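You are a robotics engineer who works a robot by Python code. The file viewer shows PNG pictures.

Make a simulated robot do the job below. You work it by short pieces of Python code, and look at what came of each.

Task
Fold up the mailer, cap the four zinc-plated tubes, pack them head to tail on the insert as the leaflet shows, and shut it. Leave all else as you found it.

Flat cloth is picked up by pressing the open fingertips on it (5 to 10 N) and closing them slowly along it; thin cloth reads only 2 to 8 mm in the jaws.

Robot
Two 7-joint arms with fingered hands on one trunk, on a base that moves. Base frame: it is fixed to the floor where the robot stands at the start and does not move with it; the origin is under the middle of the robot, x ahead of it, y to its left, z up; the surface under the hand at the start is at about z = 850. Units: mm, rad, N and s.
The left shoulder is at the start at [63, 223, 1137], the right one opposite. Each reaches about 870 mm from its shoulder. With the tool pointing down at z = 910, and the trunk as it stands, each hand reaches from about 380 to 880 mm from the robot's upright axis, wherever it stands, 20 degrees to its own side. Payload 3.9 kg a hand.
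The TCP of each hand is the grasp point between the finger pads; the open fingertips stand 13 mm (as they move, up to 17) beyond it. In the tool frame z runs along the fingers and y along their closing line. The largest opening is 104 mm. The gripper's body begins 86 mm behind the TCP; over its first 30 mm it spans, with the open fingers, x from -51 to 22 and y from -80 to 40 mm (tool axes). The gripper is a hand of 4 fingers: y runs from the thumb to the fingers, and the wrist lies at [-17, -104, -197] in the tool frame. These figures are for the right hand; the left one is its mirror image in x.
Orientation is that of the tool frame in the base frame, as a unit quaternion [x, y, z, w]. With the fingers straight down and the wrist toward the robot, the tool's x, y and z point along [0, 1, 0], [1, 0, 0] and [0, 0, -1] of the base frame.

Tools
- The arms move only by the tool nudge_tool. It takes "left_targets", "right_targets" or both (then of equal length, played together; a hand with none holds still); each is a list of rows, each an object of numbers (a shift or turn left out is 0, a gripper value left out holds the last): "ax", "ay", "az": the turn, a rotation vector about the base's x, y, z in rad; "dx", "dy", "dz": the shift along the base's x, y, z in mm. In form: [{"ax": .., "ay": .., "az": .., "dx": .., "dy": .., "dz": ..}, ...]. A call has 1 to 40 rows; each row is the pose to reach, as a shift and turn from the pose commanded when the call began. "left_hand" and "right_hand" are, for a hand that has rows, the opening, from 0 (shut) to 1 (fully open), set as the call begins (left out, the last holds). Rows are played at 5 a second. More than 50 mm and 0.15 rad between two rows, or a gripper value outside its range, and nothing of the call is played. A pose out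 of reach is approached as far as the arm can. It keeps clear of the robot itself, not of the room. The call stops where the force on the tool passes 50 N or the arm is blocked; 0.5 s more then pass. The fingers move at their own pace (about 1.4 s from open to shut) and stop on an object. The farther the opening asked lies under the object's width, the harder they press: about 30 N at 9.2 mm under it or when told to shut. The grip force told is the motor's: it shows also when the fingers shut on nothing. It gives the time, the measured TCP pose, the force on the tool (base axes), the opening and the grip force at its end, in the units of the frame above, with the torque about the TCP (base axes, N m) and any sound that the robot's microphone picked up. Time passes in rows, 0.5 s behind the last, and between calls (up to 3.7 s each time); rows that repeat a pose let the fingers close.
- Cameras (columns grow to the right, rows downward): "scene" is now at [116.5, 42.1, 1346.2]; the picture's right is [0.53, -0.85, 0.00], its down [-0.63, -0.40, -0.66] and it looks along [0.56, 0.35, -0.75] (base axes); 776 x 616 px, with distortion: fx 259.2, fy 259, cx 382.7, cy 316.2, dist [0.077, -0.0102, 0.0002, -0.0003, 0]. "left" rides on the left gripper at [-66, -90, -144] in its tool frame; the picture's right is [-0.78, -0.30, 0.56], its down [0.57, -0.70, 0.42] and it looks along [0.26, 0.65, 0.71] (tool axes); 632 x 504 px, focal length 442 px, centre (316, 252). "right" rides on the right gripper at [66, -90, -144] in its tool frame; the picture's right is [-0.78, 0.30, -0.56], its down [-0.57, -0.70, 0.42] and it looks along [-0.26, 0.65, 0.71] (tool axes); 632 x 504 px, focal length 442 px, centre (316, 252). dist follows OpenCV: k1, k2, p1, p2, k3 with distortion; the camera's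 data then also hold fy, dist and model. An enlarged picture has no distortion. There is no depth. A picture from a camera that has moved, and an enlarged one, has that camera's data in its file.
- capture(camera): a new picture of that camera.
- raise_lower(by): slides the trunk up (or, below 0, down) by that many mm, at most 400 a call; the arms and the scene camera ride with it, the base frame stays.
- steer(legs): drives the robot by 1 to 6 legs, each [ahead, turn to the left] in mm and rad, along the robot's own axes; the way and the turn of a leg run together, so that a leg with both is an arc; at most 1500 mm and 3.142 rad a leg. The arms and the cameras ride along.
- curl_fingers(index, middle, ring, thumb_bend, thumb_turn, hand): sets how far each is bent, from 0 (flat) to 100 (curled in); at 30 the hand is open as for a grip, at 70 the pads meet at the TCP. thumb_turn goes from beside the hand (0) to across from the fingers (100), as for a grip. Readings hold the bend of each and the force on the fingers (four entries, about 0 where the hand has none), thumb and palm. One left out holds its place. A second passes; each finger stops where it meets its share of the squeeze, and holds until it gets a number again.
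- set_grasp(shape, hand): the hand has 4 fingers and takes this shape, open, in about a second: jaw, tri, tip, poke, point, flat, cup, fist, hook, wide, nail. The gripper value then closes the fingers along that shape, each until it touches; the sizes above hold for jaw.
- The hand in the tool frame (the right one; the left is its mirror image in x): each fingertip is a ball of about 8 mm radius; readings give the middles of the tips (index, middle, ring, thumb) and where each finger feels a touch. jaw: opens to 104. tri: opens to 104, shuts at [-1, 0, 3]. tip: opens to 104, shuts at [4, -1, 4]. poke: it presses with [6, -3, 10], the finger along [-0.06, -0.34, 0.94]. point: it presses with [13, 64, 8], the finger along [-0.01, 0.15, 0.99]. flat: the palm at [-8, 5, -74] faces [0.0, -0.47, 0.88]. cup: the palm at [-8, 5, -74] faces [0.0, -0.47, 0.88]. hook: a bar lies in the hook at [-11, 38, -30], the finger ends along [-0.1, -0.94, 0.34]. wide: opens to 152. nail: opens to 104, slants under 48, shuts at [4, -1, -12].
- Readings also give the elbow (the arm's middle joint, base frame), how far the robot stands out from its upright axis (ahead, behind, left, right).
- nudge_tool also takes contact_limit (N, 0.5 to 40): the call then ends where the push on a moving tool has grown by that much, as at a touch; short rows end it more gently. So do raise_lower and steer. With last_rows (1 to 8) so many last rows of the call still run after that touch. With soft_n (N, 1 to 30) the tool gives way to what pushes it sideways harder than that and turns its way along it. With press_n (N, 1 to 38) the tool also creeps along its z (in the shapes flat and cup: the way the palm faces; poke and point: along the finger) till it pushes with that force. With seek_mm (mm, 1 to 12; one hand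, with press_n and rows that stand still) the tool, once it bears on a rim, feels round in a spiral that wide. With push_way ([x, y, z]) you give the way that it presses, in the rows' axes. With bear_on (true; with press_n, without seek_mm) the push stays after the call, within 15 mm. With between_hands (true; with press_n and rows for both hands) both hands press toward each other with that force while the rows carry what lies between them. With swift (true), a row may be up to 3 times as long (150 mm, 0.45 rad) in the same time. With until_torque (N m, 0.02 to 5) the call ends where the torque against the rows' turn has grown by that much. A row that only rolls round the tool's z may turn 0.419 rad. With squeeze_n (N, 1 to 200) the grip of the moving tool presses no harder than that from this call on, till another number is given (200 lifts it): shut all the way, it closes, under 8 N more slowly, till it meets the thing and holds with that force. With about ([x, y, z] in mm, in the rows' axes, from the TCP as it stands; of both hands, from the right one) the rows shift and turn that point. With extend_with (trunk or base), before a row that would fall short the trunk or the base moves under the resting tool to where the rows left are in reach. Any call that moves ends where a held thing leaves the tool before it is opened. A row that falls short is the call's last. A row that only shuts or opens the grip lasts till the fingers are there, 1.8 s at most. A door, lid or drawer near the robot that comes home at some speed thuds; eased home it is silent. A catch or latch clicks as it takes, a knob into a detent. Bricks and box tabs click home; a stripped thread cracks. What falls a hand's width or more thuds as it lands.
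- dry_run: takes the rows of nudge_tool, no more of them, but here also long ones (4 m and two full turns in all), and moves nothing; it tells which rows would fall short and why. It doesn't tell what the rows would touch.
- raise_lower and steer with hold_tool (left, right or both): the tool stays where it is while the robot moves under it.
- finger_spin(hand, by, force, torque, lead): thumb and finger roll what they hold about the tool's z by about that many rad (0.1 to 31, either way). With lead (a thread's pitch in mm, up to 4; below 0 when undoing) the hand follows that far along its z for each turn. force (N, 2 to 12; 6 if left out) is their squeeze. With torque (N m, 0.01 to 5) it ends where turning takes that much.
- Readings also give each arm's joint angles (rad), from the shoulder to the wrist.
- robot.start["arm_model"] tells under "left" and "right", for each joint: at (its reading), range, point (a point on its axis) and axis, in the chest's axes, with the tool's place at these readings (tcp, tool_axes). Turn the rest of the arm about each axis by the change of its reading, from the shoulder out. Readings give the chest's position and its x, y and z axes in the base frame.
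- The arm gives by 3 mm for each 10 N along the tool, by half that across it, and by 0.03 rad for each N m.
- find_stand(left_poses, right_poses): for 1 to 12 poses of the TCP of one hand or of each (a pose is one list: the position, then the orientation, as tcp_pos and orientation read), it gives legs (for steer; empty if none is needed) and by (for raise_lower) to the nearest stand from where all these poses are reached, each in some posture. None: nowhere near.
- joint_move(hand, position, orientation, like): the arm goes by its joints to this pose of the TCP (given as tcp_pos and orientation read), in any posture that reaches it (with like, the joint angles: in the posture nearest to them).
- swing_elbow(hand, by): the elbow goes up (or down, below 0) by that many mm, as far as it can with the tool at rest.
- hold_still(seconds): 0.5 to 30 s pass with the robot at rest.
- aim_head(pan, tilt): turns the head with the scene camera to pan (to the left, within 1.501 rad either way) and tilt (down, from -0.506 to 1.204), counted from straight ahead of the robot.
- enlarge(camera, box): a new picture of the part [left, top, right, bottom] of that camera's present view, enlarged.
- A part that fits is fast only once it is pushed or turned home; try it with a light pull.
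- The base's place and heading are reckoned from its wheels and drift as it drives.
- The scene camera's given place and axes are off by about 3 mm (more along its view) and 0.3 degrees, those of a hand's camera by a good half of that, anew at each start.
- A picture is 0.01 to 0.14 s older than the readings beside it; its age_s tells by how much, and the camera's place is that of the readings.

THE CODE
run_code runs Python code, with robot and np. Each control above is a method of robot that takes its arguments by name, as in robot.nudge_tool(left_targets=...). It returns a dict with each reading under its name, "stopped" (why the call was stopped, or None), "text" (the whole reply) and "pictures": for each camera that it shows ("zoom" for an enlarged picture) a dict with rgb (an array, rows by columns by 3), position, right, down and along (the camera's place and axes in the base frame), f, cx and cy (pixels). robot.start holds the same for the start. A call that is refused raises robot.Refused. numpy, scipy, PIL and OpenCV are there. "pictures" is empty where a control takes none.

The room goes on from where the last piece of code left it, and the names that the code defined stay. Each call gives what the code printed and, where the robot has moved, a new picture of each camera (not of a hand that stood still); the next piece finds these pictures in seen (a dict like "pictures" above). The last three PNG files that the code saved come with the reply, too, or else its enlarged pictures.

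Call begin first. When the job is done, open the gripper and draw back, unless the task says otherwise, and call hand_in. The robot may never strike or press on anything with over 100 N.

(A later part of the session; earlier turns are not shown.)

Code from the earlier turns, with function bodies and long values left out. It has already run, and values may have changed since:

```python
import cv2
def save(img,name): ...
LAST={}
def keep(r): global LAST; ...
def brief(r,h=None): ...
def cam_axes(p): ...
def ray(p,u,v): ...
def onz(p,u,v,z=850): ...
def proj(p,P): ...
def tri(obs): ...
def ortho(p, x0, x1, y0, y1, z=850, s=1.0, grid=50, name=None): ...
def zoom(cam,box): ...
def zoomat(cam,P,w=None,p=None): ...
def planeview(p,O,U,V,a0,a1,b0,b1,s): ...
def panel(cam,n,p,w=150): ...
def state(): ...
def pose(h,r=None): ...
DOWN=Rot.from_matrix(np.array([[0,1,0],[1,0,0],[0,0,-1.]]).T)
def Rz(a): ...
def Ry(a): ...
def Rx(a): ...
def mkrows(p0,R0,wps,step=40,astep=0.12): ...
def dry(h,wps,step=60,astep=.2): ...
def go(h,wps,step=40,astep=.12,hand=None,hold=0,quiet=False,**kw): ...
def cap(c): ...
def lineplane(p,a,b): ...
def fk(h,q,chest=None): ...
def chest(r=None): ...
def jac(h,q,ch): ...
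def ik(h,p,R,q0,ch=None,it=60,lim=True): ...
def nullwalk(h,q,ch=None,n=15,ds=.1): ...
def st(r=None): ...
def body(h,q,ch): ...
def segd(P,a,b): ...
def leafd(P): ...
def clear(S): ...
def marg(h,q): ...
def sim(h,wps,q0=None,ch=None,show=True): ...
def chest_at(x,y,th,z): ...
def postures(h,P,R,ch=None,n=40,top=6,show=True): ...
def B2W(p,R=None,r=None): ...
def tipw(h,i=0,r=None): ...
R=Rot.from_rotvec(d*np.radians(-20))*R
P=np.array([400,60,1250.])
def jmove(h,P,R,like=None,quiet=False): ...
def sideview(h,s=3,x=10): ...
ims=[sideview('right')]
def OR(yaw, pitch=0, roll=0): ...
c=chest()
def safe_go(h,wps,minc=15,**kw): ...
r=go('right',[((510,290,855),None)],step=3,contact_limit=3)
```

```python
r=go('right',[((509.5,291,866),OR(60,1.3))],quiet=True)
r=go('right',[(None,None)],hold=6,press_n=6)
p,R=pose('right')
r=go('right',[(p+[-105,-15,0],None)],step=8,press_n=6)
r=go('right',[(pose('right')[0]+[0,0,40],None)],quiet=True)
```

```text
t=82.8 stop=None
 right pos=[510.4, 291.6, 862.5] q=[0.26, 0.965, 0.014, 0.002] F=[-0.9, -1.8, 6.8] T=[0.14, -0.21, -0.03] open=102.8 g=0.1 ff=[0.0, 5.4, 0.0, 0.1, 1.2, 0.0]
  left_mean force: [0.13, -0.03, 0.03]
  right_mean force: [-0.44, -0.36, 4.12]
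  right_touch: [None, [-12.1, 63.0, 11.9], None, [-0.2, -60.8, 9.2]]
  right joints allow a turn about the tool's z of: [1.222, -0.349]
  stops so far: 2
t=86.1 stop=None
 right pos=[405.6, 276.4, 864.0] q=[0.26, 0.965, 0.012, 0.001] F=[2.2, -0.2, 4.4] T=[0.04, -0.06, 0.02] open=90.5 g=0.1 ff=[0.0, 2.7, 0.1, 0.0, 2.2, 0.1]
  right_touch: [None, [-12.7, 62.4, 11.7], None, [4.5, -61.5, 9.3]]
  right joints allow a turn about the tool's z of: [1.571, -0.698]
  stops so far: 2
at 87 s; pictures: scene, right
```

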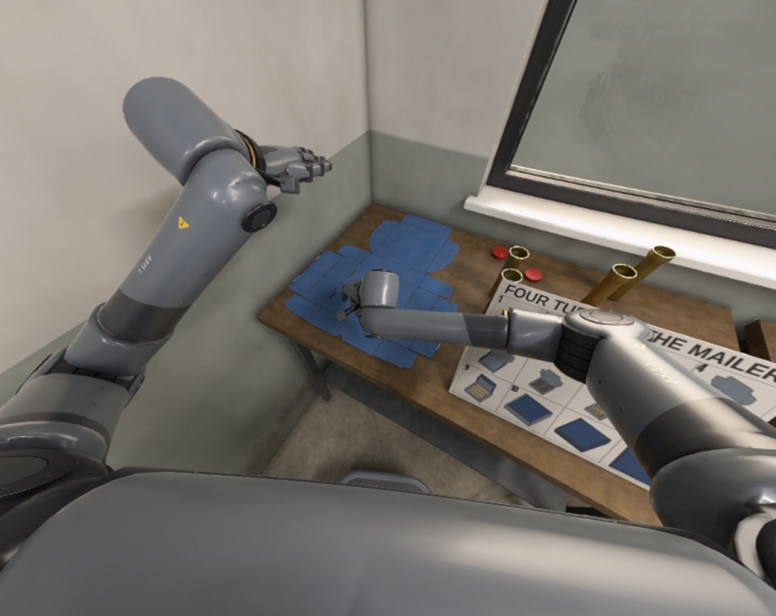

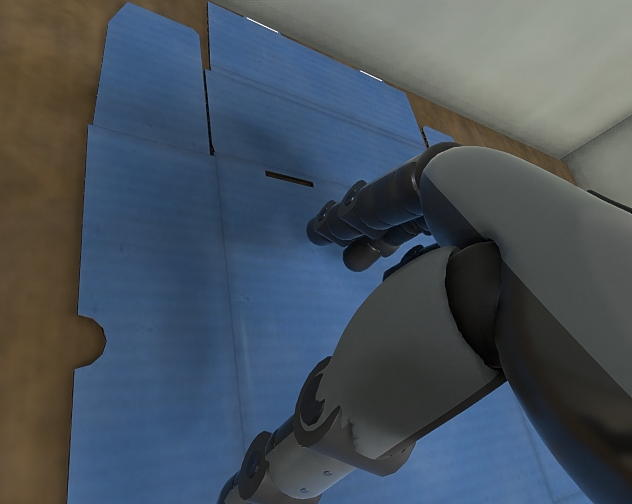

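```python
safe_go('right',[((480,200,980),OR(60))],quiet=True)
keep(robot.set_grasp(shape='point',hand='right'))
keep(robot.set_grasp(shape='nail',hand='left'))
r=go('left',[(None,None)],hand=0.35,hold=6,quiet=True);print(r['left_fingertips'],r['left_bend'])
r=keep(robot.curl_fingers(index=100,middle=100,ring=100,hand='left'));print(r['left_fingertips'],r['left_bend'])
r=keep(robot.hold_still(seconds=.6));print(r['left_fingertips'],r['left_bend'],r['right_fingertips'])
def tcp_for(h,P,R,i=0,loc=None):
    loc=LAST[h+'_fingertips'][i] if loc is None else loc
    return np.array(P,float)-R.apply(loc)
RL=OR(10)
sim('left',[(tcp_for('left',(330,360,1000),RL,3),RL),(tcp_for('left',(305,360,860),RL,3),RL),(tcp_for('left',(430,360,910),RL,3),RL)])
```

```text
[[-8.8, 24.4, -11.7], [11.0, -2.4, -45.2], [29.9, -6.7, -53.9], [-0.1, -26.7, -12.7]] [68.0, 93.0, 95.0, 46.0, 100.0]
[[-7.1, -6.0, -33.1], [10.4, -7.0, -56.4], [29.9, -10.1, -60.9], [-0.1, -26.7, -12.7]] [87.0, 100.0, 100.0, 46.0, 100.0]
[[-7.5, -11.3, -49.4], [10.4, -7.0, -56.4], [29.9, -10.1, -60.9], [-1.0, -27.9, -13.6]] [96.0, 100.0, 100.0, 46.0, 100.0] [[12.9, 63.3, 0.5], [-10.6, -7.6, -55.7], [-30.3, -9.6, -61.0], [20.0, 29.9, -26.2]]
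   [357. 366. 986.] q [ 0.19  0.8  -0.37  2.13  0.59 -1.28  0.44] elb [ -85.  370. 1085.] err 0 clear (88, 'elbow-wall') marg (0.18, 4)
   [332. 366. 846.] q [ 0.02  0.72 -0.49  1.92  0.4  -0.95  0.38] elb [-121.  332. 1058.] err 0 clear (54, 'palm-table') marg (0.18, 4)
   [457. 366. 896.] q [ 0.42  0.56 -0.56  1.63  0.47 -1.07  0.38] elb [   3.  341. 1067.] err 0 clear (54, 'palm-table') marg (0.18, 4)
at 96 s; pictures: scene, right, left
```

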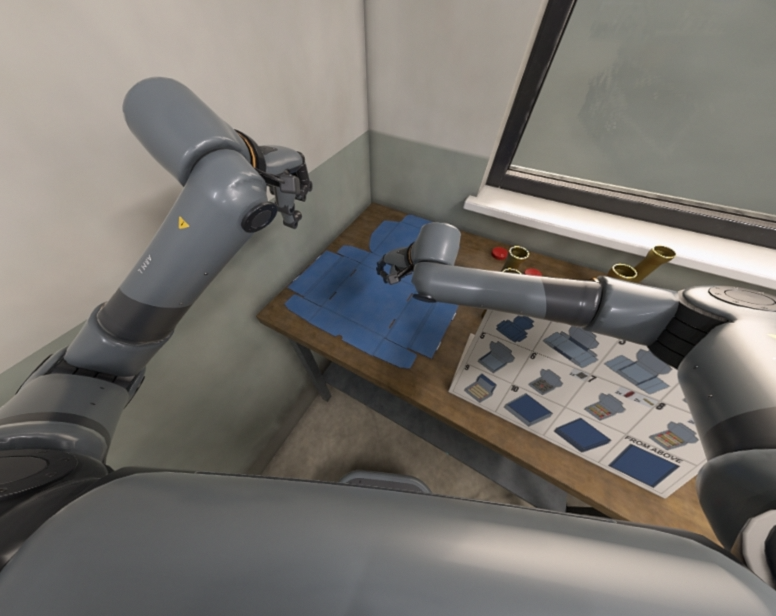

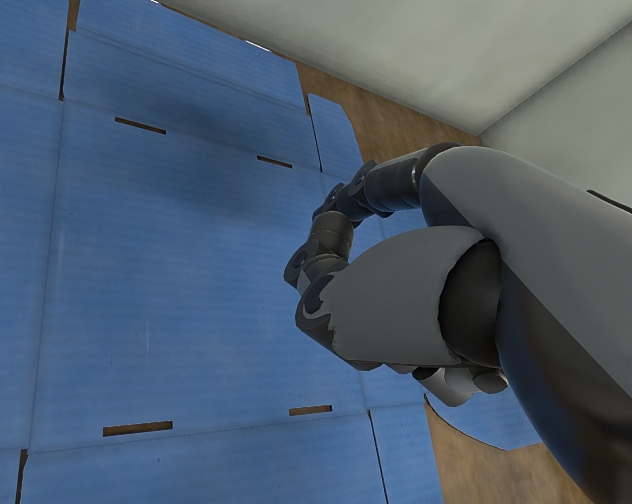

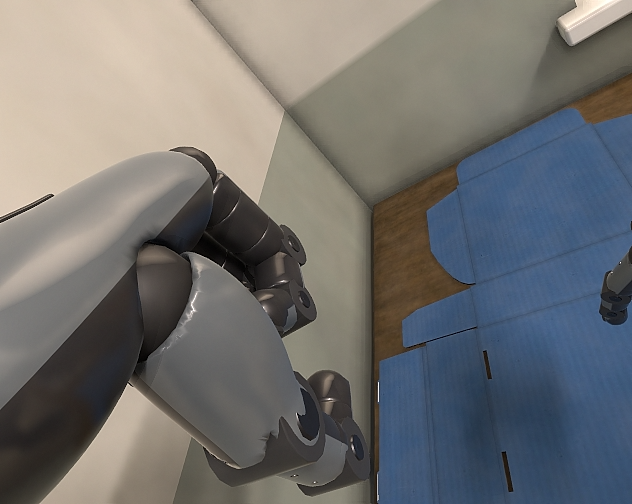

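```python
RR=OR(60)
safe_go('right',[(tcp_for('right',(550,270,872),RR),RR)],quiet=True)
r=go('right',[(pose('right')[0]+[0,0,-16],None)],step=3,contact_limit=3,quiet=True);print(tipw('right'))
r=go('right',[(None,None)],hold=7,press_n=7,bear_on=True);print(tipw('right'))
RL=OR(2.5)
safe_go('left',[(tcp_for('left',(320,360,1000),RL,3),RL),(tcp_for('left',(303,360,872),RL,3),RL)]);print(tipw('left',3))
```

```text
[530. 209. 872.] q [ 1.    0.62 -1.41  1.47  0.69 -0.7   0.81] elb [ 408. -216. 1170.] err 0 clear (-13, 'fore-leaf') marg (0.73, 4)
Traceback (most recent call last):
  File "code34", line 3, in <module>
    safe_go('right',[(tcp_for('right',(550,270,872),RR),RR)],quiet=True)
    ~~~~~~~^^^^^^^^^^^^^^^^^^^^^^^^^^^^^^^^^^^^^^^^^^^^^^^^^^^^^^^^^^^^^
  File "code31", line 5, in safe_go
    sim(h,wps);raise Exception('unsafe %s %s %s'%(e,w,m))
               ^^^^^^^^^^^^^^^^^^^^^^^^^^^^^^^^^^^^^^^^^^
Exception: unsafe 0.01354447319450692 (-13, 'fore-leaf') (0.73, 4)
at 96 s; pictures: none, as the robot has not moved
```

```python
def leafd(P):
    O=np.array([360,-18,850.]);U=np.array([17,-425,0.]);V=np.array([150,6,262.])
    a=np.clip((P-O)@U/(U@U),0,1);b=np.clip((P-O)@V/(V@V),0,1);return np.linalg.norm(P-O-a*U-b*V)
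def body(h,q,ch):
    tcp,T,pts,axs=fk(h,q,ch);m=1 if h=='right' else -1
    S=[('elbow',pts[3],72)]
    for f,rr in((.2,60),(.4,48),(.6,44),(.8,42)):S.append(('fore',pts[3]+(pts[5]-pts[3])*f,rr))
    S.append(('upper',(pts[2]+pts[3])/2,62))
    hd=T@np.array([0,.6,.8])
    S+=[('wrist',pts[5],50),('wristback',pts[5]-hd*55,45),('flange',pts[5]+hd*70,38),('cam',tcp+T@np.array([66*m,-90,-144]),26),('palm',tcp+T@np.array([-13*m,-15,-100]),42)]
    return S
print(clear(body('right',LAST['right_joint angles'],chest())))
for o in nullwalk('right',LAST['right_joint angles'],n=30)[::4]:print(*o,clear(body('right',o[1],chest())))
```

```text
(66, 'fore-leaf')
-30 [ 2.08  0.52 -2.56  1.69 -0.13 -0.11  2.71] [ 381. -117. 1440.] (96, 'wrist-leaf')
-26 [ 2.05  0.56 -2.52  1.74  0.13 -0.16  2.41] [ 388. -126. 1436.] (94, 'wrist-leaf')
-22 [ 2.01  0.61 -2.45  1.79  0.36 -0.23  2.12] [ 397. -139. 1427.] (96, 'wrist-leaf')
-18 [ 1.93  0.68 -2.33  1.83  0.56 -0.32  1.83] [ 410. -159. 1410.] (97, 'wrist-leaf')
-14 [ 1.8   0.76 -2.16  1.85  0.7  -0.44  1.56] [ 424. -183. 1382.] (96, 'wrist-leaf')
-10 [ 1.62  0.82 -1.94  1.87  0.78 -0.59  1.34] [ 434. -209. 1343.] (89, 'fore-leaf')
-6 [ 1.41  0.85 -1.7   1.87  0.79 -0.73  1.15] [ 437. -230. 1295.] (77, 'fore-leaf')
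-2 [ 1.19  0.82 -1.45  1.87  0.77 -0.88  0.99] [ 431. -244. 1242.] (71, 'fore-leaf')
3 [ 0.93  0.72 -1.15  1.85  0.69 -1.05  0.78] [ 409. -248. 1173.] (54, 'elbow-leaf')
7 [ 0.75  0.57 -0.93  1.83  0.6  -1.19  0.61] [ 378. -238. 1119.] (54, 'elbow-leaf')
11 [ 0.6   0.38 -0.74  1.8   0.46 -1.31  0.42] [ 336. -216. 1074.] (65, 'fore-leaf')
15 [ 0.49  0.17 -0.58  1.76  0.31 -1.4   0.23] [ 288. -182. 1043.] (73, 'fore-leaf')
19 [ 0.42 -0.06 -0.42  1.72  0.13 -1.45  0.02] [ 239. -140. 1031.] (85, 'fore-leaf')
23 [ 0.38 -0.3  -0.27  1.68 -0.06 -1.46 -0.18] [ 193.  -96. 1038.] (98, 'wrist-leaf')
at 96 s; pictures: none, as the robot has not moved
```

```python
r=keep(robot.swing_elbow(hand='right',by=110));st()
RR=OR(45)
safe_go('right',[(tcp_for('right',(540,270,872),RR),RR)],minc=25)
r=go('right',[(pose('right')[0]+[0,0,-16],None)],step=3,contact_limit=3,quiet=True);print(tipw('right'))
r=go('right',[(None,None)],hold=7,press_n=7,bear_on=True);print(tipw('right'))
RL=OR(2.5)
safe_go('left',[(tcp_for('left',(300,360,1000),RL,3),RL),(tcp_for('left',(303,360,872),RL,3),RL)]);print(tipw('left',3))
```

```text
base [-31.8, -72.0, 0.465] chest [-32.8, -73.7, 1285.3] out [637.0, 242.0, 490.0, 415.0] elb [-15.6, 399.2, 1126.2] [435.4, -220.6, 1323.1] 
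 qL [0.497, 0.81, -0.232, 2.339, 0.576, -1.602, 0.707] 
 qR [1.522, 0.838, -1.829, 1.869, 0.782, -0.651, 1.251]
t=98.0 stop=None
 right pos=[504.1, 215.3, 874.0] q=[0.384, 0.923, 0.001, -0.001] F=[-0.3, 0.8, -0.2] T=[-0.03, 0.02, 0.01] open=0.0 g=0.2 ff=[0.0, 0.0, 0.1, 0.1, 0.0, 0.0]
  right joints allow a turn about the tool's z of: [1.745, -1.571]
  stops so far: 2
  q [1.297, 0.607, -1.826, 1.553, 0.557, -0.73, 1.546] clear (34, 'fore-leaf')
[539.16425349 269.66633929 858.83113692]
t=101.8 stop=None
 right pos=[504.9, 217.7, 857.0] q=[0.384, 0.923, 0.009, 0.0] F=[0.3, -1.9, 7.7] T=[0.39, -0.27, -0.05] open=96.1 g=0.0 ff=[6.8, 0.0, 0.0, 0.0, 0.0, 0.0]
  left_mean force: [0.21, 0.18, -0.07]
  right_mean force: [-0.46, -1.12, 5.3]
  right_still pressing with: 7
  right_touch: [[16.2, 66.5, 4.6], None, None, None]
  right joints allow a turn about the tool's z of: [1.571, -1.571]
  stops so far: 2
[540.47589973 270.65743607 859.7267789 ]
t=104.3 stop=None
 left pos=[330.6, 360.7, 857.0] q=[0.691, 0.722, 0.004, 0.001] F=[-0.1, -0.2, -0.1] T=[-0.02, 0.01, 0.0] open=34.0 g=0.0 ff=[0.0, 0.0, 0.0, 0.0, 0.0, 0.0]
  right_still pressing with: 7
  right_touch: [[14.3, 65.8, 5.9], None, None, None]
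  left joints allow a turn about the tool's z of: [3.491, -1.571]
  stops so far: 2
  q [0.017, 0.723, -0.443, 1.95, 0.532, -0.958, 0.194] clear (66, 'palm-table')
[302.67647955 358.41796488 870.39549631]
at 104 s; pictures: scene, right, left
```

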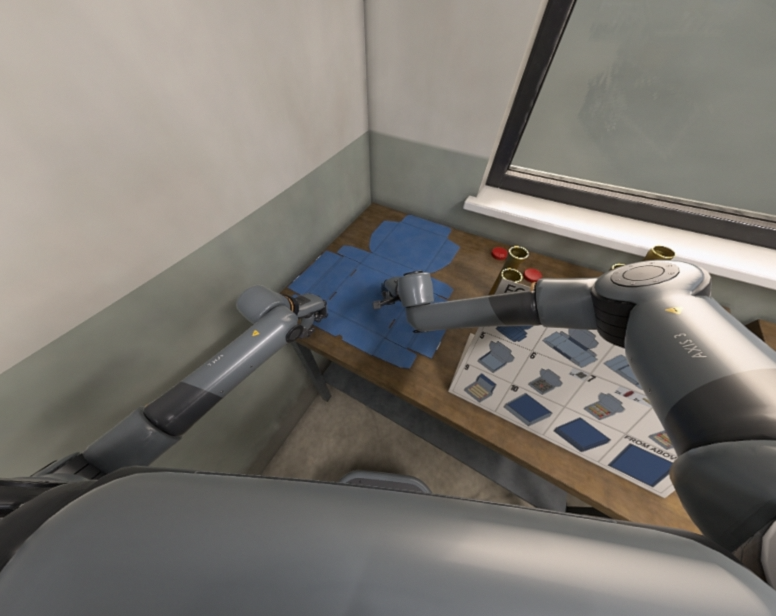

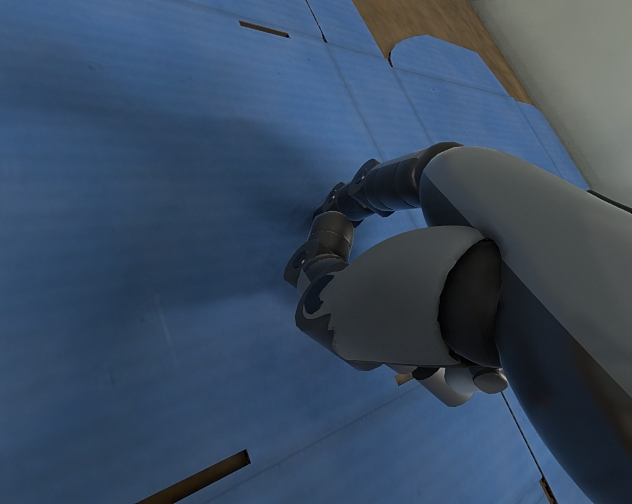

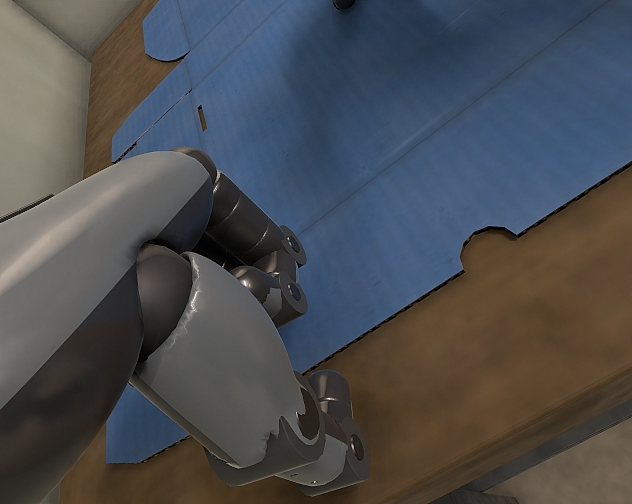

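```python
L=seen['left']
print('edge',[onz(L,u,v,852).round(1) for u,v in[(304,372),(463,269),(518,233),(630,162),(140,462)]])
print('crease',[onz(L,u,v,852).round(1) for u,v in[(300,233),(600,12)]])
r=go('left',[(pose('left')[0]+[0,0,-15],None)],step=2,contact_limit=2);print(tipw('left',3))
r=go('left',[(None,None)],hold=4,press_n=3);print(tipw('left',3),r['left_fingertips'][3])
p,R=pose('left')
r=go('left',[(p+[20,1,0],None)],step=2,press_n=3);print(tipw('left',3),r['left_fingertips'][3])
z=zoom('left',[240,320,440,480])
```

```text
edge [array([325.5, 376.1, 852. ]), array([328.6, 300.4, 852. ]), array([329.6, 277.9, 852. ]), array([330.8, 237.5, 852. ]), array([328.8, 477.1, 852. ])]
crease [array([393.1, 357.7, 852. ]), array([396.1, 202.7, 852. ])]
t=106.5 stop=stopped in row 8 (left hand): the force on the tool changed by as much as was asked; the commanded pose now lies on the row's line, as far along as the tool got
 left pos=[332.0, 362.4, 844.9] q=[0.691, 0.722, 0.004, 0.001] F=[-0.7, -0.2, 0.1] T=[0.0, 0.03, 0.02] open=34.0 g=0.0 ff=[0.1, 0.0, 0.1, 0.0, 0.1, 0.1]
  right_still pressing with: 7
  right_touch: [[16.0, 66.0, 5.0], None, None, None]
  left joints allow a turn about the tool's z of: [3.491, -1.571]
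  stops so far: 2
  stopped in row 8 (left hand): the force on the tool changed by as much as was asked; the commanded pose now lies on the row's line, as far along as the tool got
[304.07647955 360.11796488 858.29549631]
t=107.6 stop=None
 left pos=[332.3, 363.2, 846.2] q=[0.691, 0.722, 0.003, 0.0] F=[0.1, 0.7, 2.6] T=[-0.04, 0.07, 0.01] open=33.4 g=1.8 ff=[0.1, 0.0, 0.1, 0.0, 3.1, 0.0]
  left_mean force: [0.02, -0.17, 2.51]
  left_touch: [None, None, None, [-4.1, -24.2, -4.3]]
  right_mean force: [-0.2, -0.24, 7.18]
  right_still pressing with: 7
  right_touch: [[14.8, 64.3, 6.0], None, None, None]
  left joints allow a turn about the tool's z of: [3.491, -1.571]
  stops so far: 2
[304.41450719 360.91863124 859.67459265] [-1.0, -27.9, -13.6]
t=110.3 stop=None
 left pos=[348.8, 363.8, 846.7] q=[0.691, 0.723, 0.001, 0.0] F=[-5.1, -0.3, 4.9] T=[-0.04, 0.12, -0.03] open=34.9 g=3.8 ff=[0.1, 0.0, 0.1, 0.0, 7.7, 0.0]
  left_touch: [None, None, None, [-1.6, -22.9, -5.8]]
  right_still pressing with: 7
  right_touch: [[16.3, 67.8, 5.9], None, None, None]
  left joints allow a turn about the tool's z of: [3.491, -1.396]
  stops so far: 2
[319.94401251 361.77528372 859.15722723] [-0.7, -28.9, -12.5]
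at 110 s; pictures: scene, right, left, 126_zoom.png
```

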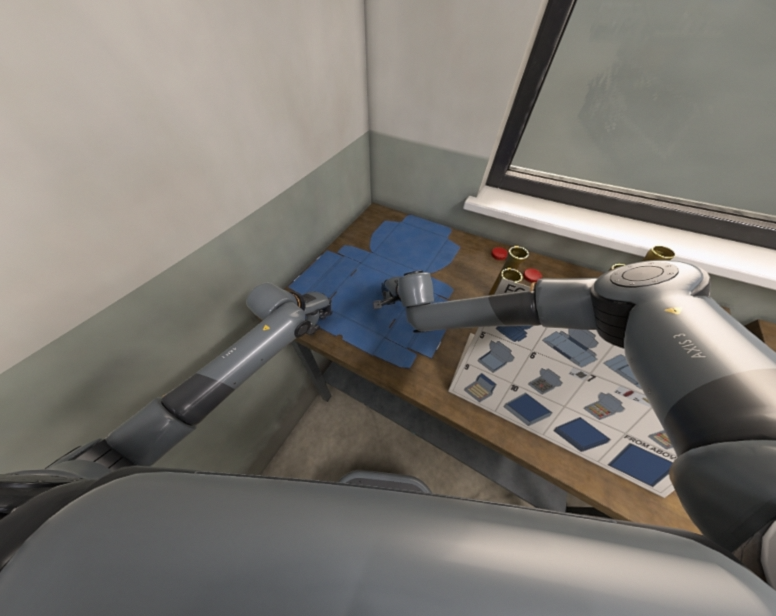

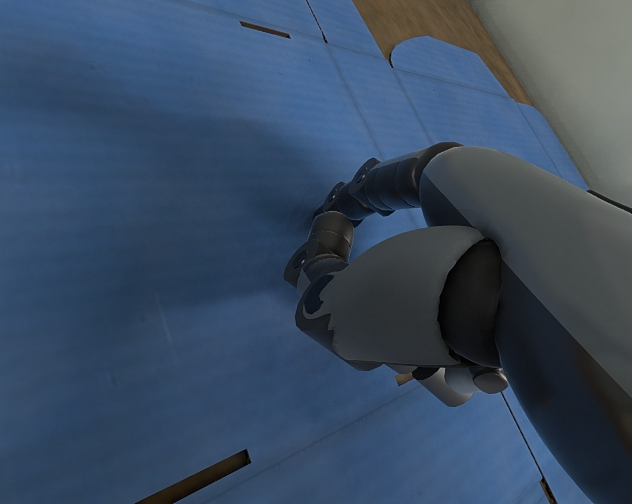

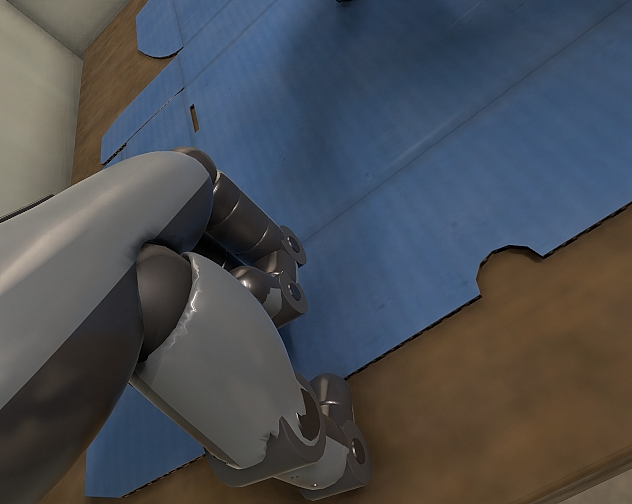

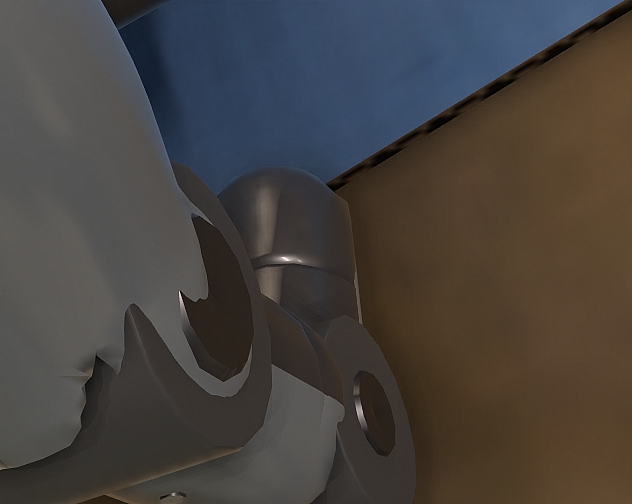

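```python
p,R=pose('left')
r=go('left',[(p+[-1,0,4],None),(p+[0,0,10],None),(p+[1.5,0,16],None)],step=2);print(tipw('left',3),r['left_fingertips'][3])
z=zoom('left',[240,280,480,480])
```

```text
t=113.5 stop=None
 left pos=[353.3, 362.1, 858.8] q=[0.691, 0.723, 0.003, 0.002] F=[0.1, -0.6, 0.4] T=[0.01, 0.0, -0.02] open=33.6 g=0.1 ff=[0.1, 0.0, 0.1, 0.1, 0.0, 0.0]
  right_still pressing with: 7
  right_touch: [[14.8, 65.0, 5.7], None, None, None]
  left joints allow a turn about the tool's z of: [3.491, -1.396]
  stops so far: 2
[326.06560587 360.25013692 871.40578371] [-0.6, -27.2, -12.8]
at 113 s; pictures: scene, right, left, 129_zoom.png
```

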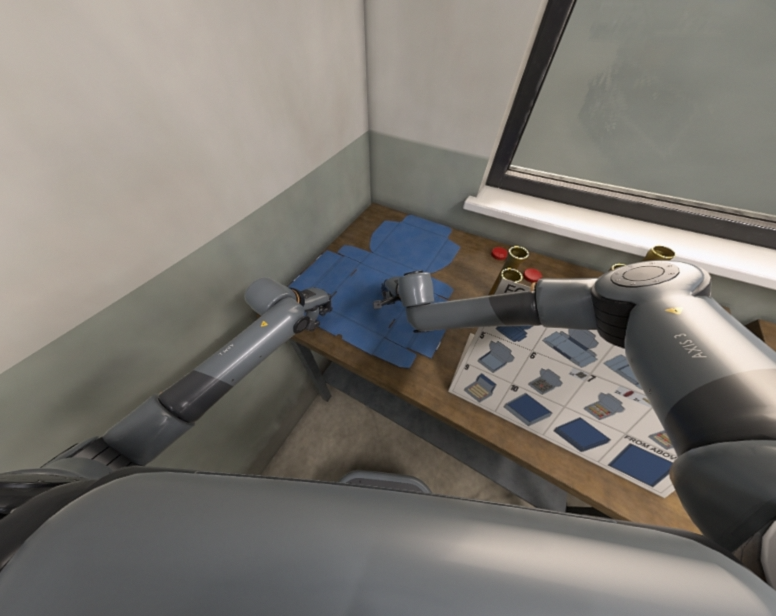

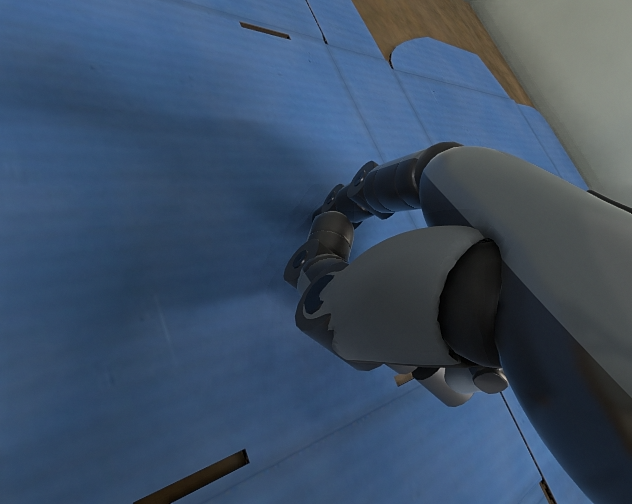

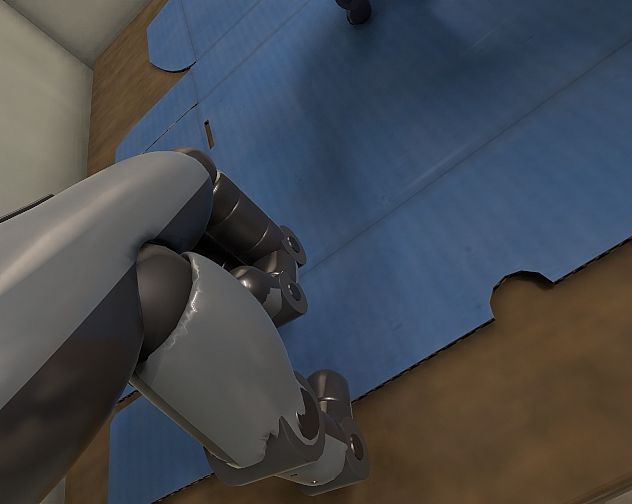

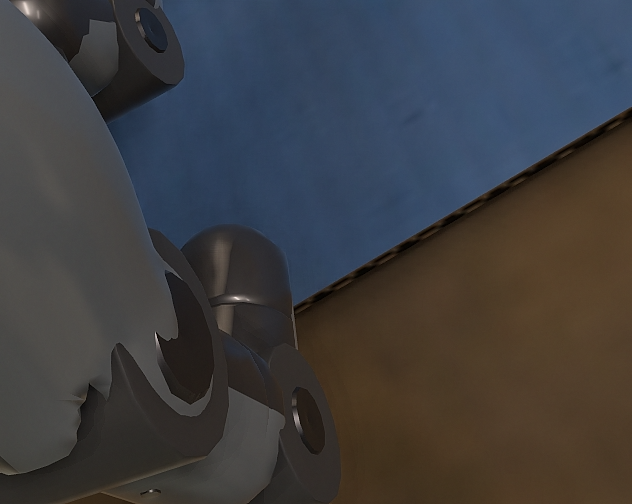

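```python
def touch(h,i,n=5):
    T=[];F=[];ff=[]
    for k in range(n):
        r=keep(robot.hold_still(seconds=.5));t=r.get(h+'_touch')
        if t and t[i] is not None:T.append(np.array(t[i])-r[h+'_fingertips'][i])
        F.append(r[h+'_mean force']);ff.append(r[h+'_finger forces'])
    R=pose(h)[1]
    print(' tip',tipw(h,i).round(1),'touch off (world)',R.apply(np.mean(T,0)).round(1) if T else None,'F',np.mean(F,0).round(2),'ff',np.mean(ff,0).round(2))
RL=OR(2.5,9)
go('left',[(tcp_for('left',(308,360,872),RL,3),RL)],quiet=True)
r=go('left',[(pose('left')[0]+[0,0,-16],None)],step=2,contact_limit=2,quiet=True)
r=go('left',[(None,None)],hold=4,press_n=3,quiet=True);touch('left',3)
p,R=pose('left')
r=go('left',[(p+[14,.5,0],None)],step=2,press_n=3,quiet=True);touch('left',3)
z=zoom('left',[240,320,440,480])
```

```text
tip [306.2 361.3 858.6] touch off (world) [ -1.1  -4.  -10.1] F [-1.14 -0.03  3.6 ] ff [0.04 0.06 0.04 0.02 3.42 0.04]
 tip [318.9 362.1 858. ] touch off (world) [ 2.2  0.2 -7.8] F [-4.26  0.14  3.97] ff [0.   0.08 0.02 0.04 6.88 0.06]
at 125 s; pictures: scene, left, 145_zoom.png
```

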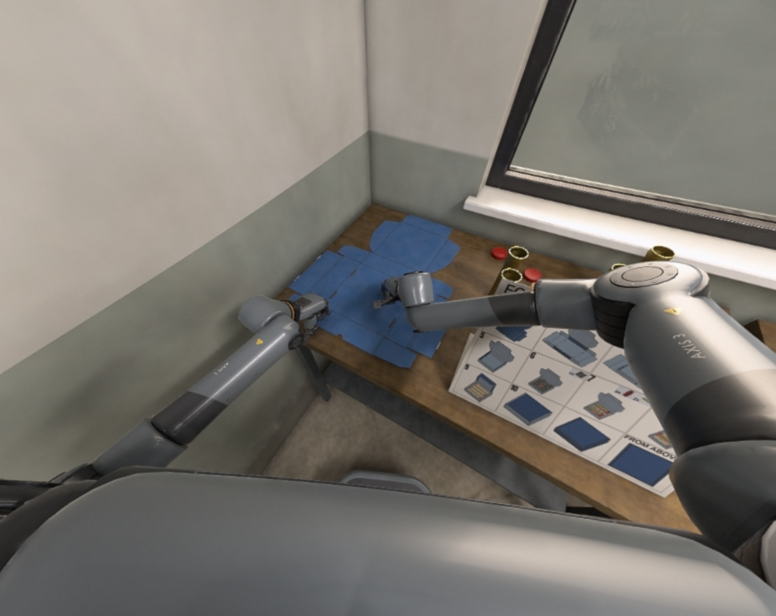

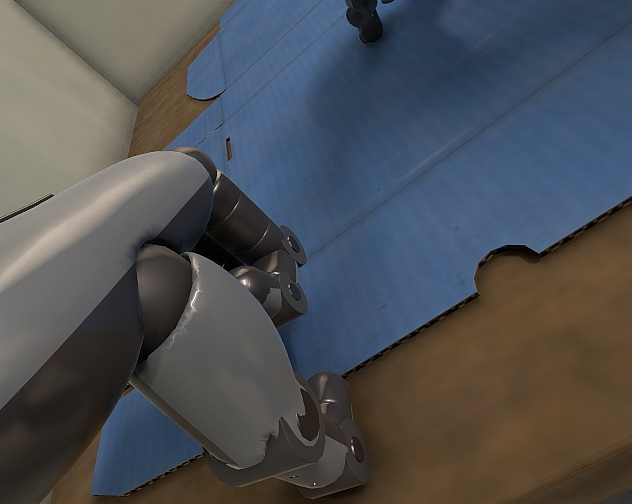

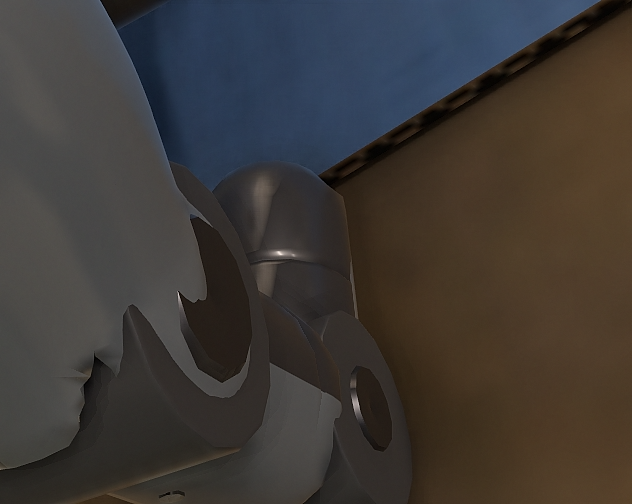

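```python
p,R=pose('left')
r=go('left',[(p+[3,0,0],None)],step=1,hold=2,quiet=True);touch('left',3,2)
for k in range(4):
    p,R=pose('left')
    r=go('left',[(p+[0.3,0,2.5],None)],step=1,quiet=True);touch('left',3,2)
z=zoom('left',[240,280,480,480])
```

```text
tip [322.7 363.6 859.7] touch off (world) [ 1.5  0.7 -7.6] F [-5.74  0.2   5.01] ff [0.   0.   0.   0.05 8.85 0.05]
 tip [322.2 363.1 859.3] touch off (world) [ 5.8  3.7 -7.9] F [-4.12  0.74  0.94] ff [0.1  0.05 0.   0.   4.25 0.05]
 tip [322.4 363.2 860. ] touch off (world) [ 7.9  5.5 -8.4] F [-3.21  0.42 -0.26] ff [0.   0.   0.   0.   3.2  0.05]
 tip [322.1 363.  862.6] touch off (world) [ 7.3  5.7 -7.9] F [-3.55  0.11 -0.92] ff [0.05 0.05 0.   0.05 3.3  0.  ]
 tip [326.8 360.8 866.4] touch off (world) None F [ 0.05 -0.05  0.06] ff [0.05 0.   0.05 0.05 0.05 0.  ]
at 134 s; pictures: scene, right, left, 162_zoom.png
```

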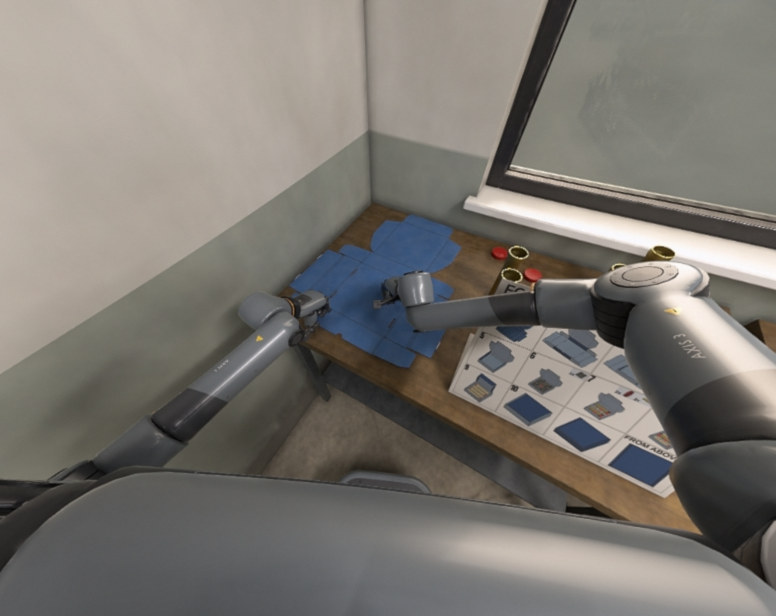

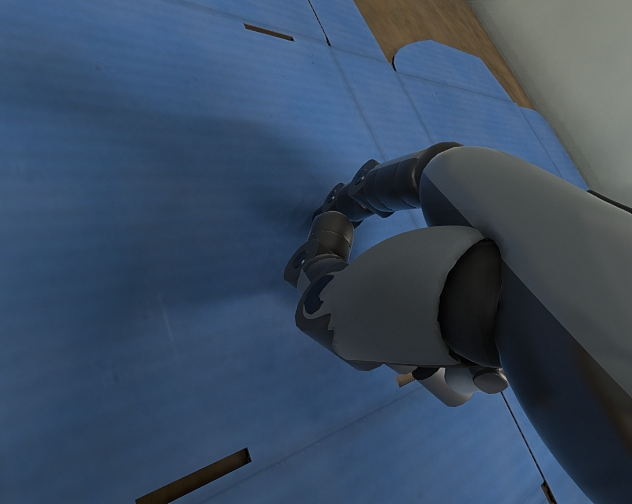

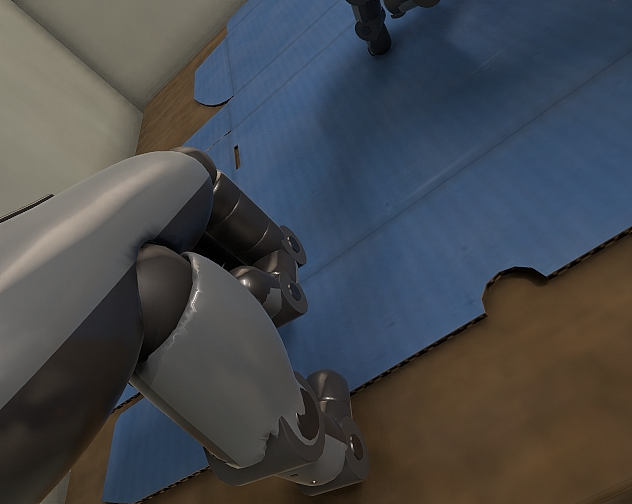

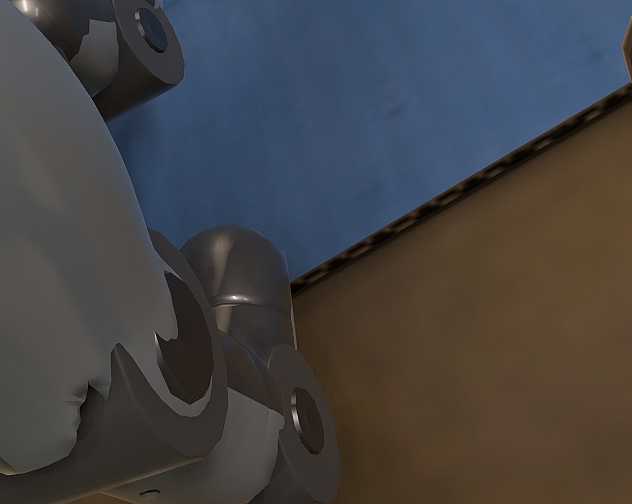

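```python
def try_nail(yaw,pitch,roll,x0=311,fwd=14,pn=4):
    RL=OR(yaw,pitch,roll)
    go('left',[(tcp_for('left',(x0,345,868),RL,3),RL)],quiet=True)
    go('left',[(pose('left')[0]+[0,0,-14],None)],step=2,contact_limit=2,quiet=True)
    go('left',[(None,None)],hold=4,press_n=pn,quiet=True);print('on table');touch('left',3,4)
    p,R=pose('left')
    go('left',[(p+[fwd,.5,0],None)],step=2,press_n=pn,quiet=True);print('at edge');touch('left',3,3)
    for k in range(5):
        p,R=pose('left')
        go('left',[(p+[0.3,0,2.5],None)],step=1,quiet=True);touch('left',3,2)
        if LAST.get('left_touch') is None: break
L=cap('left');print('edge',[onz(L,u,v,852).round(1) for u,v in[(352,390),(484,311),(545,275),(630,227)]])
try_nail(0,-3,-6)
```

```text
edge [array([331. , 359.4, 852. ]), array([332.6, 304.5, 852. ]), array([333. , 282.6, 852. ]), array([333. , 255.4, 852. ])]
on table
 tip [310.2 347.6 858.2] touch off (world) [ 2.1 -0.  -9.4] F [0.13 0.55 3.29] ff [0.   0.05 0.   0.02 3.35 0.05]
at edge
 tip [323.8 346.  860.4] touch off (world) [ 3.6  1.4 -9.8] F [-1.72 -0.27  3.64] ff [0.03 0.   0.   0.   4.57 0.03]
 tip [324.2 345.4 857.5] touch off (world) [ 6.6  1.7 -5.4] F [-0.52 -0.57  0.52] ff [0.   0.05 0.05 0.   0.95 0.  ]
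 tip [324.2 345.5 860. ] touch off (world) [ 6.8  4.3 -7.8] F [-0.86 -0.6  -0.4 ] ff [0.05 0.1  0.05 0.   0.65 0.05]
 tip [324.6 348.  863.4] touch off (world) None F [ 0.08  0.02 -0.09] ff [0.   0.1  0.   0.   0.05 0.  ]
at 150 s; pictures: scene, right, left
```

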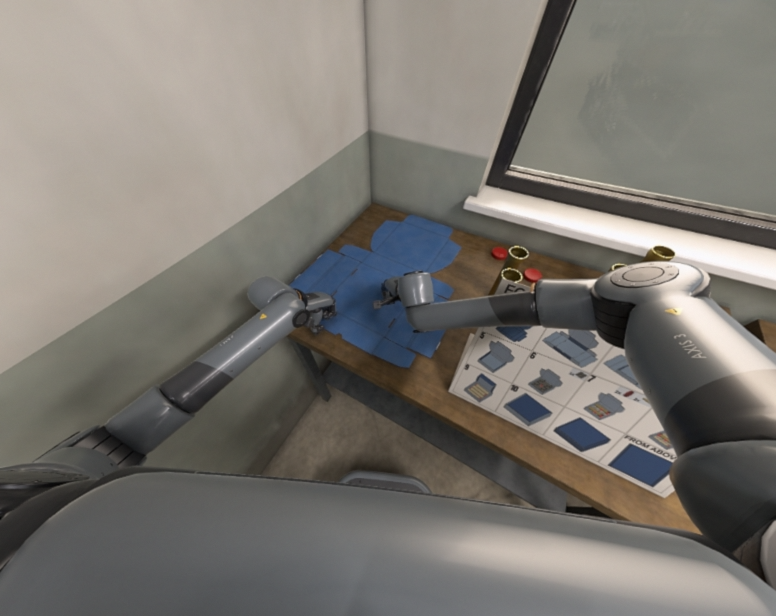

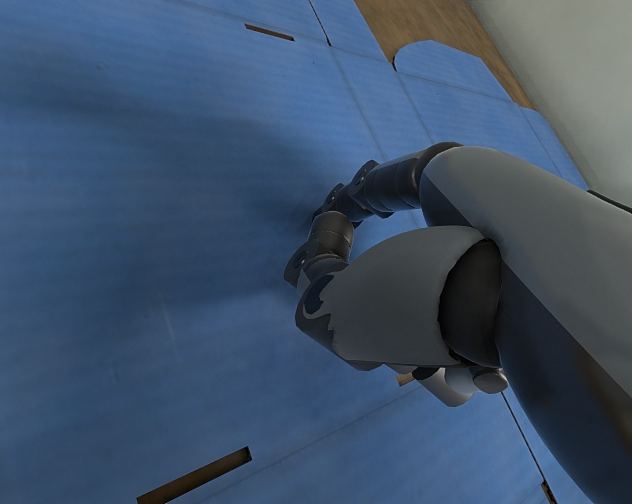

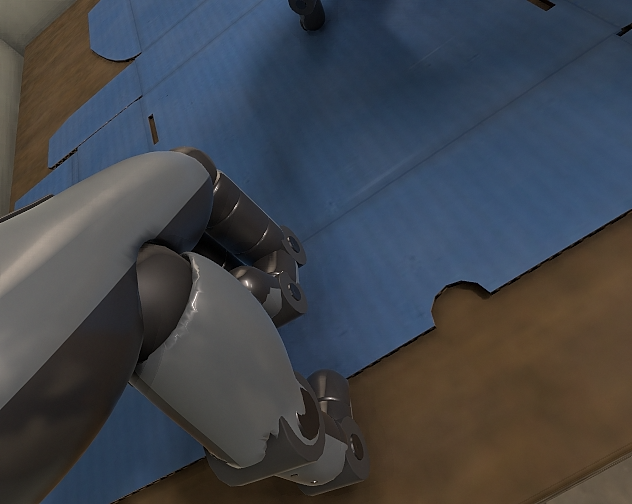

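```python
r=go('right',[(None,None)],hold=8,press_n=14,bear_on=True,quiet=True);print(r['right_ft_force'],tipw('right'))
def nail_in(h,i,P0,d,R,pn=4,fmax=5.0,travel=26):
    d=np.array(d,float)
    go(h,[(tcp_for(h,(P0[0],P0[1],868),R,i),R)],quiet=True)
    go(h,[(pose(h)[0]+[0,0,-14],None)],step=2,contact_limit=2,quiet=True)
    go(h,[(None,None)],hold=4,press_n=pn,quiet=True);print('on table',tipw(h,i).round(1))
    s=0
    while s<travel:
        r=go(h,[(pose(h)[0]+2*d,None)],step=2,hold=2,press_n=pn,quiet=True);s+=2
        f=-np.dot(r[h+'_mean force'],d)
        if f>fmax:break
    print('at edge after',s);touch(h,i,2)
nail_in('left',3,(316,345),(1,.03,0),OR(8,3,-6))
for k in range(8):
    p,R=pose('left')
    go('left',[(p+[0.2+.1*k,0,2.5],None)],step=1,quiet=True);touch('left',3,1)
    if LAST.get('left_touch') is None: break
```

```text
[-2.3, -4.0, 13.7] [541.39299382 268.94667026 856.3242129 ]
on table [317.5 345.  859.2]
at edge after 12
 tip [324.4 344.5 859.4] touch off (world) [ 4.3  2.3 -8.3] F [-6.44  0.1   3.52] ff [0.05 0.1  0.1  0.   8.5  0.05]
 tip [324.1 345.1 859.4] touch off (world) [ 5.5  3.6 -8.6] F [-5.93  0.18  1.2 ] ff [0.  0.  0.1 0.  6.3 0.1]
 tip [326.7 346.9 859.1] touch off (world) [ 5.4  4.1 -6.3] F [-4.76 -0.11 -0.53] ff [0.  0.  0.  0.1 4.7 0. ]
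 tip [326.3 345.5 861.9] touch off (world) [ 6.   5.3 -7.7] F [-3.39  0.07 -0.83] ff [0.  0.  0.  0.1 3.1 0. ]
 tip [326.6 345.8 864.1] touch off (world) [ 5.7  5.9 -7.2] F [-3.    0.37 -1.22] ff [0.  0.  0.1 0.1 3.2 0. ]
 tip [330.3 344.8 869.7] touch off (world) None F [ 0.06 -0.2   0.14] ff [0.  0.1 0.  0.  0.  0. ]
at 171 s; pictures: scene, left
```

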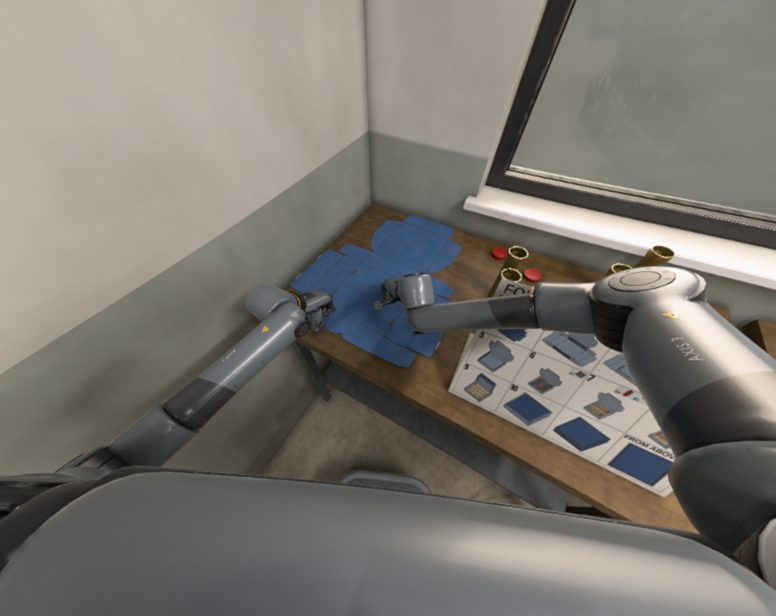

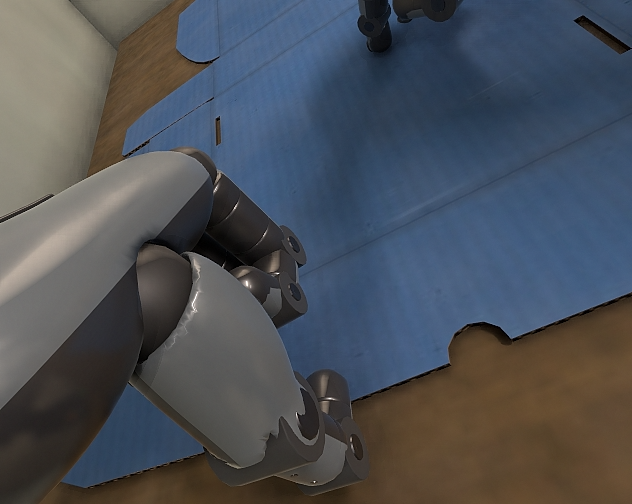

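```python
r=go('right',[(None,None)],hold=6,press_n=18,bear_on=True,quiet=True);print(r['right_ft_force'],tipw('right'))
nail_in('left',3,(318,345),(1,.03,0),OR(8,3,-6),fmax=6.5)
p,R=pose('left')
wps=[]
for th in (0,3,6,9,13,17,22,27,32):
    t=np.radians(th);wps.append((p+np.array([1,.03,0])*(2+66*(1-np.cos(t)))+[0,0,4+66*np.sin(t)],None))
r=go('left',wps,step=8);touch('left',3,2)
z=zoom('left',[240,200,632,504])
```

```text
[-0.9, -2.5, 17.3] [543.84047075 272.03379472 858.4306682 ]
on table [318.2 344.3 860.1]
at edge after 12
 tip [325.2 345.1 858.8] touch off (world) [ 3.4  1.4 -7.3] F [-6.26  0.12  3.22] ff [0.05 0.05 0.1  0.05 7.75 0.  ]
t=186.6 stop=None
 left pos=[370.1, 349.2, 884.4] q=[0.654, 0.754, -0.014, 0.058] F=[-0.6, 0.1, 0.0] T=[-0.01, -0.01, 0.03] open=33.7 g=0.1 ff=[0.0, 0.0, 0.0, 0.0, 0.0, 0.1]
  right_still pressing with: 18
  right_touch: [[15.3, 66.5, 5.8], None, None, None]
  left joints allow a turn about the tool's z of: [3.491, -2.094]
  stops so far: 2
 tip [343.2 344.9 897. ] touch off (world) None F [-0.12  0.46  0.04] ff [0.   0.   0.1  0.05 0.05 0.05]
at 188 s; pictures: scene, left, 224_zoom.png
```

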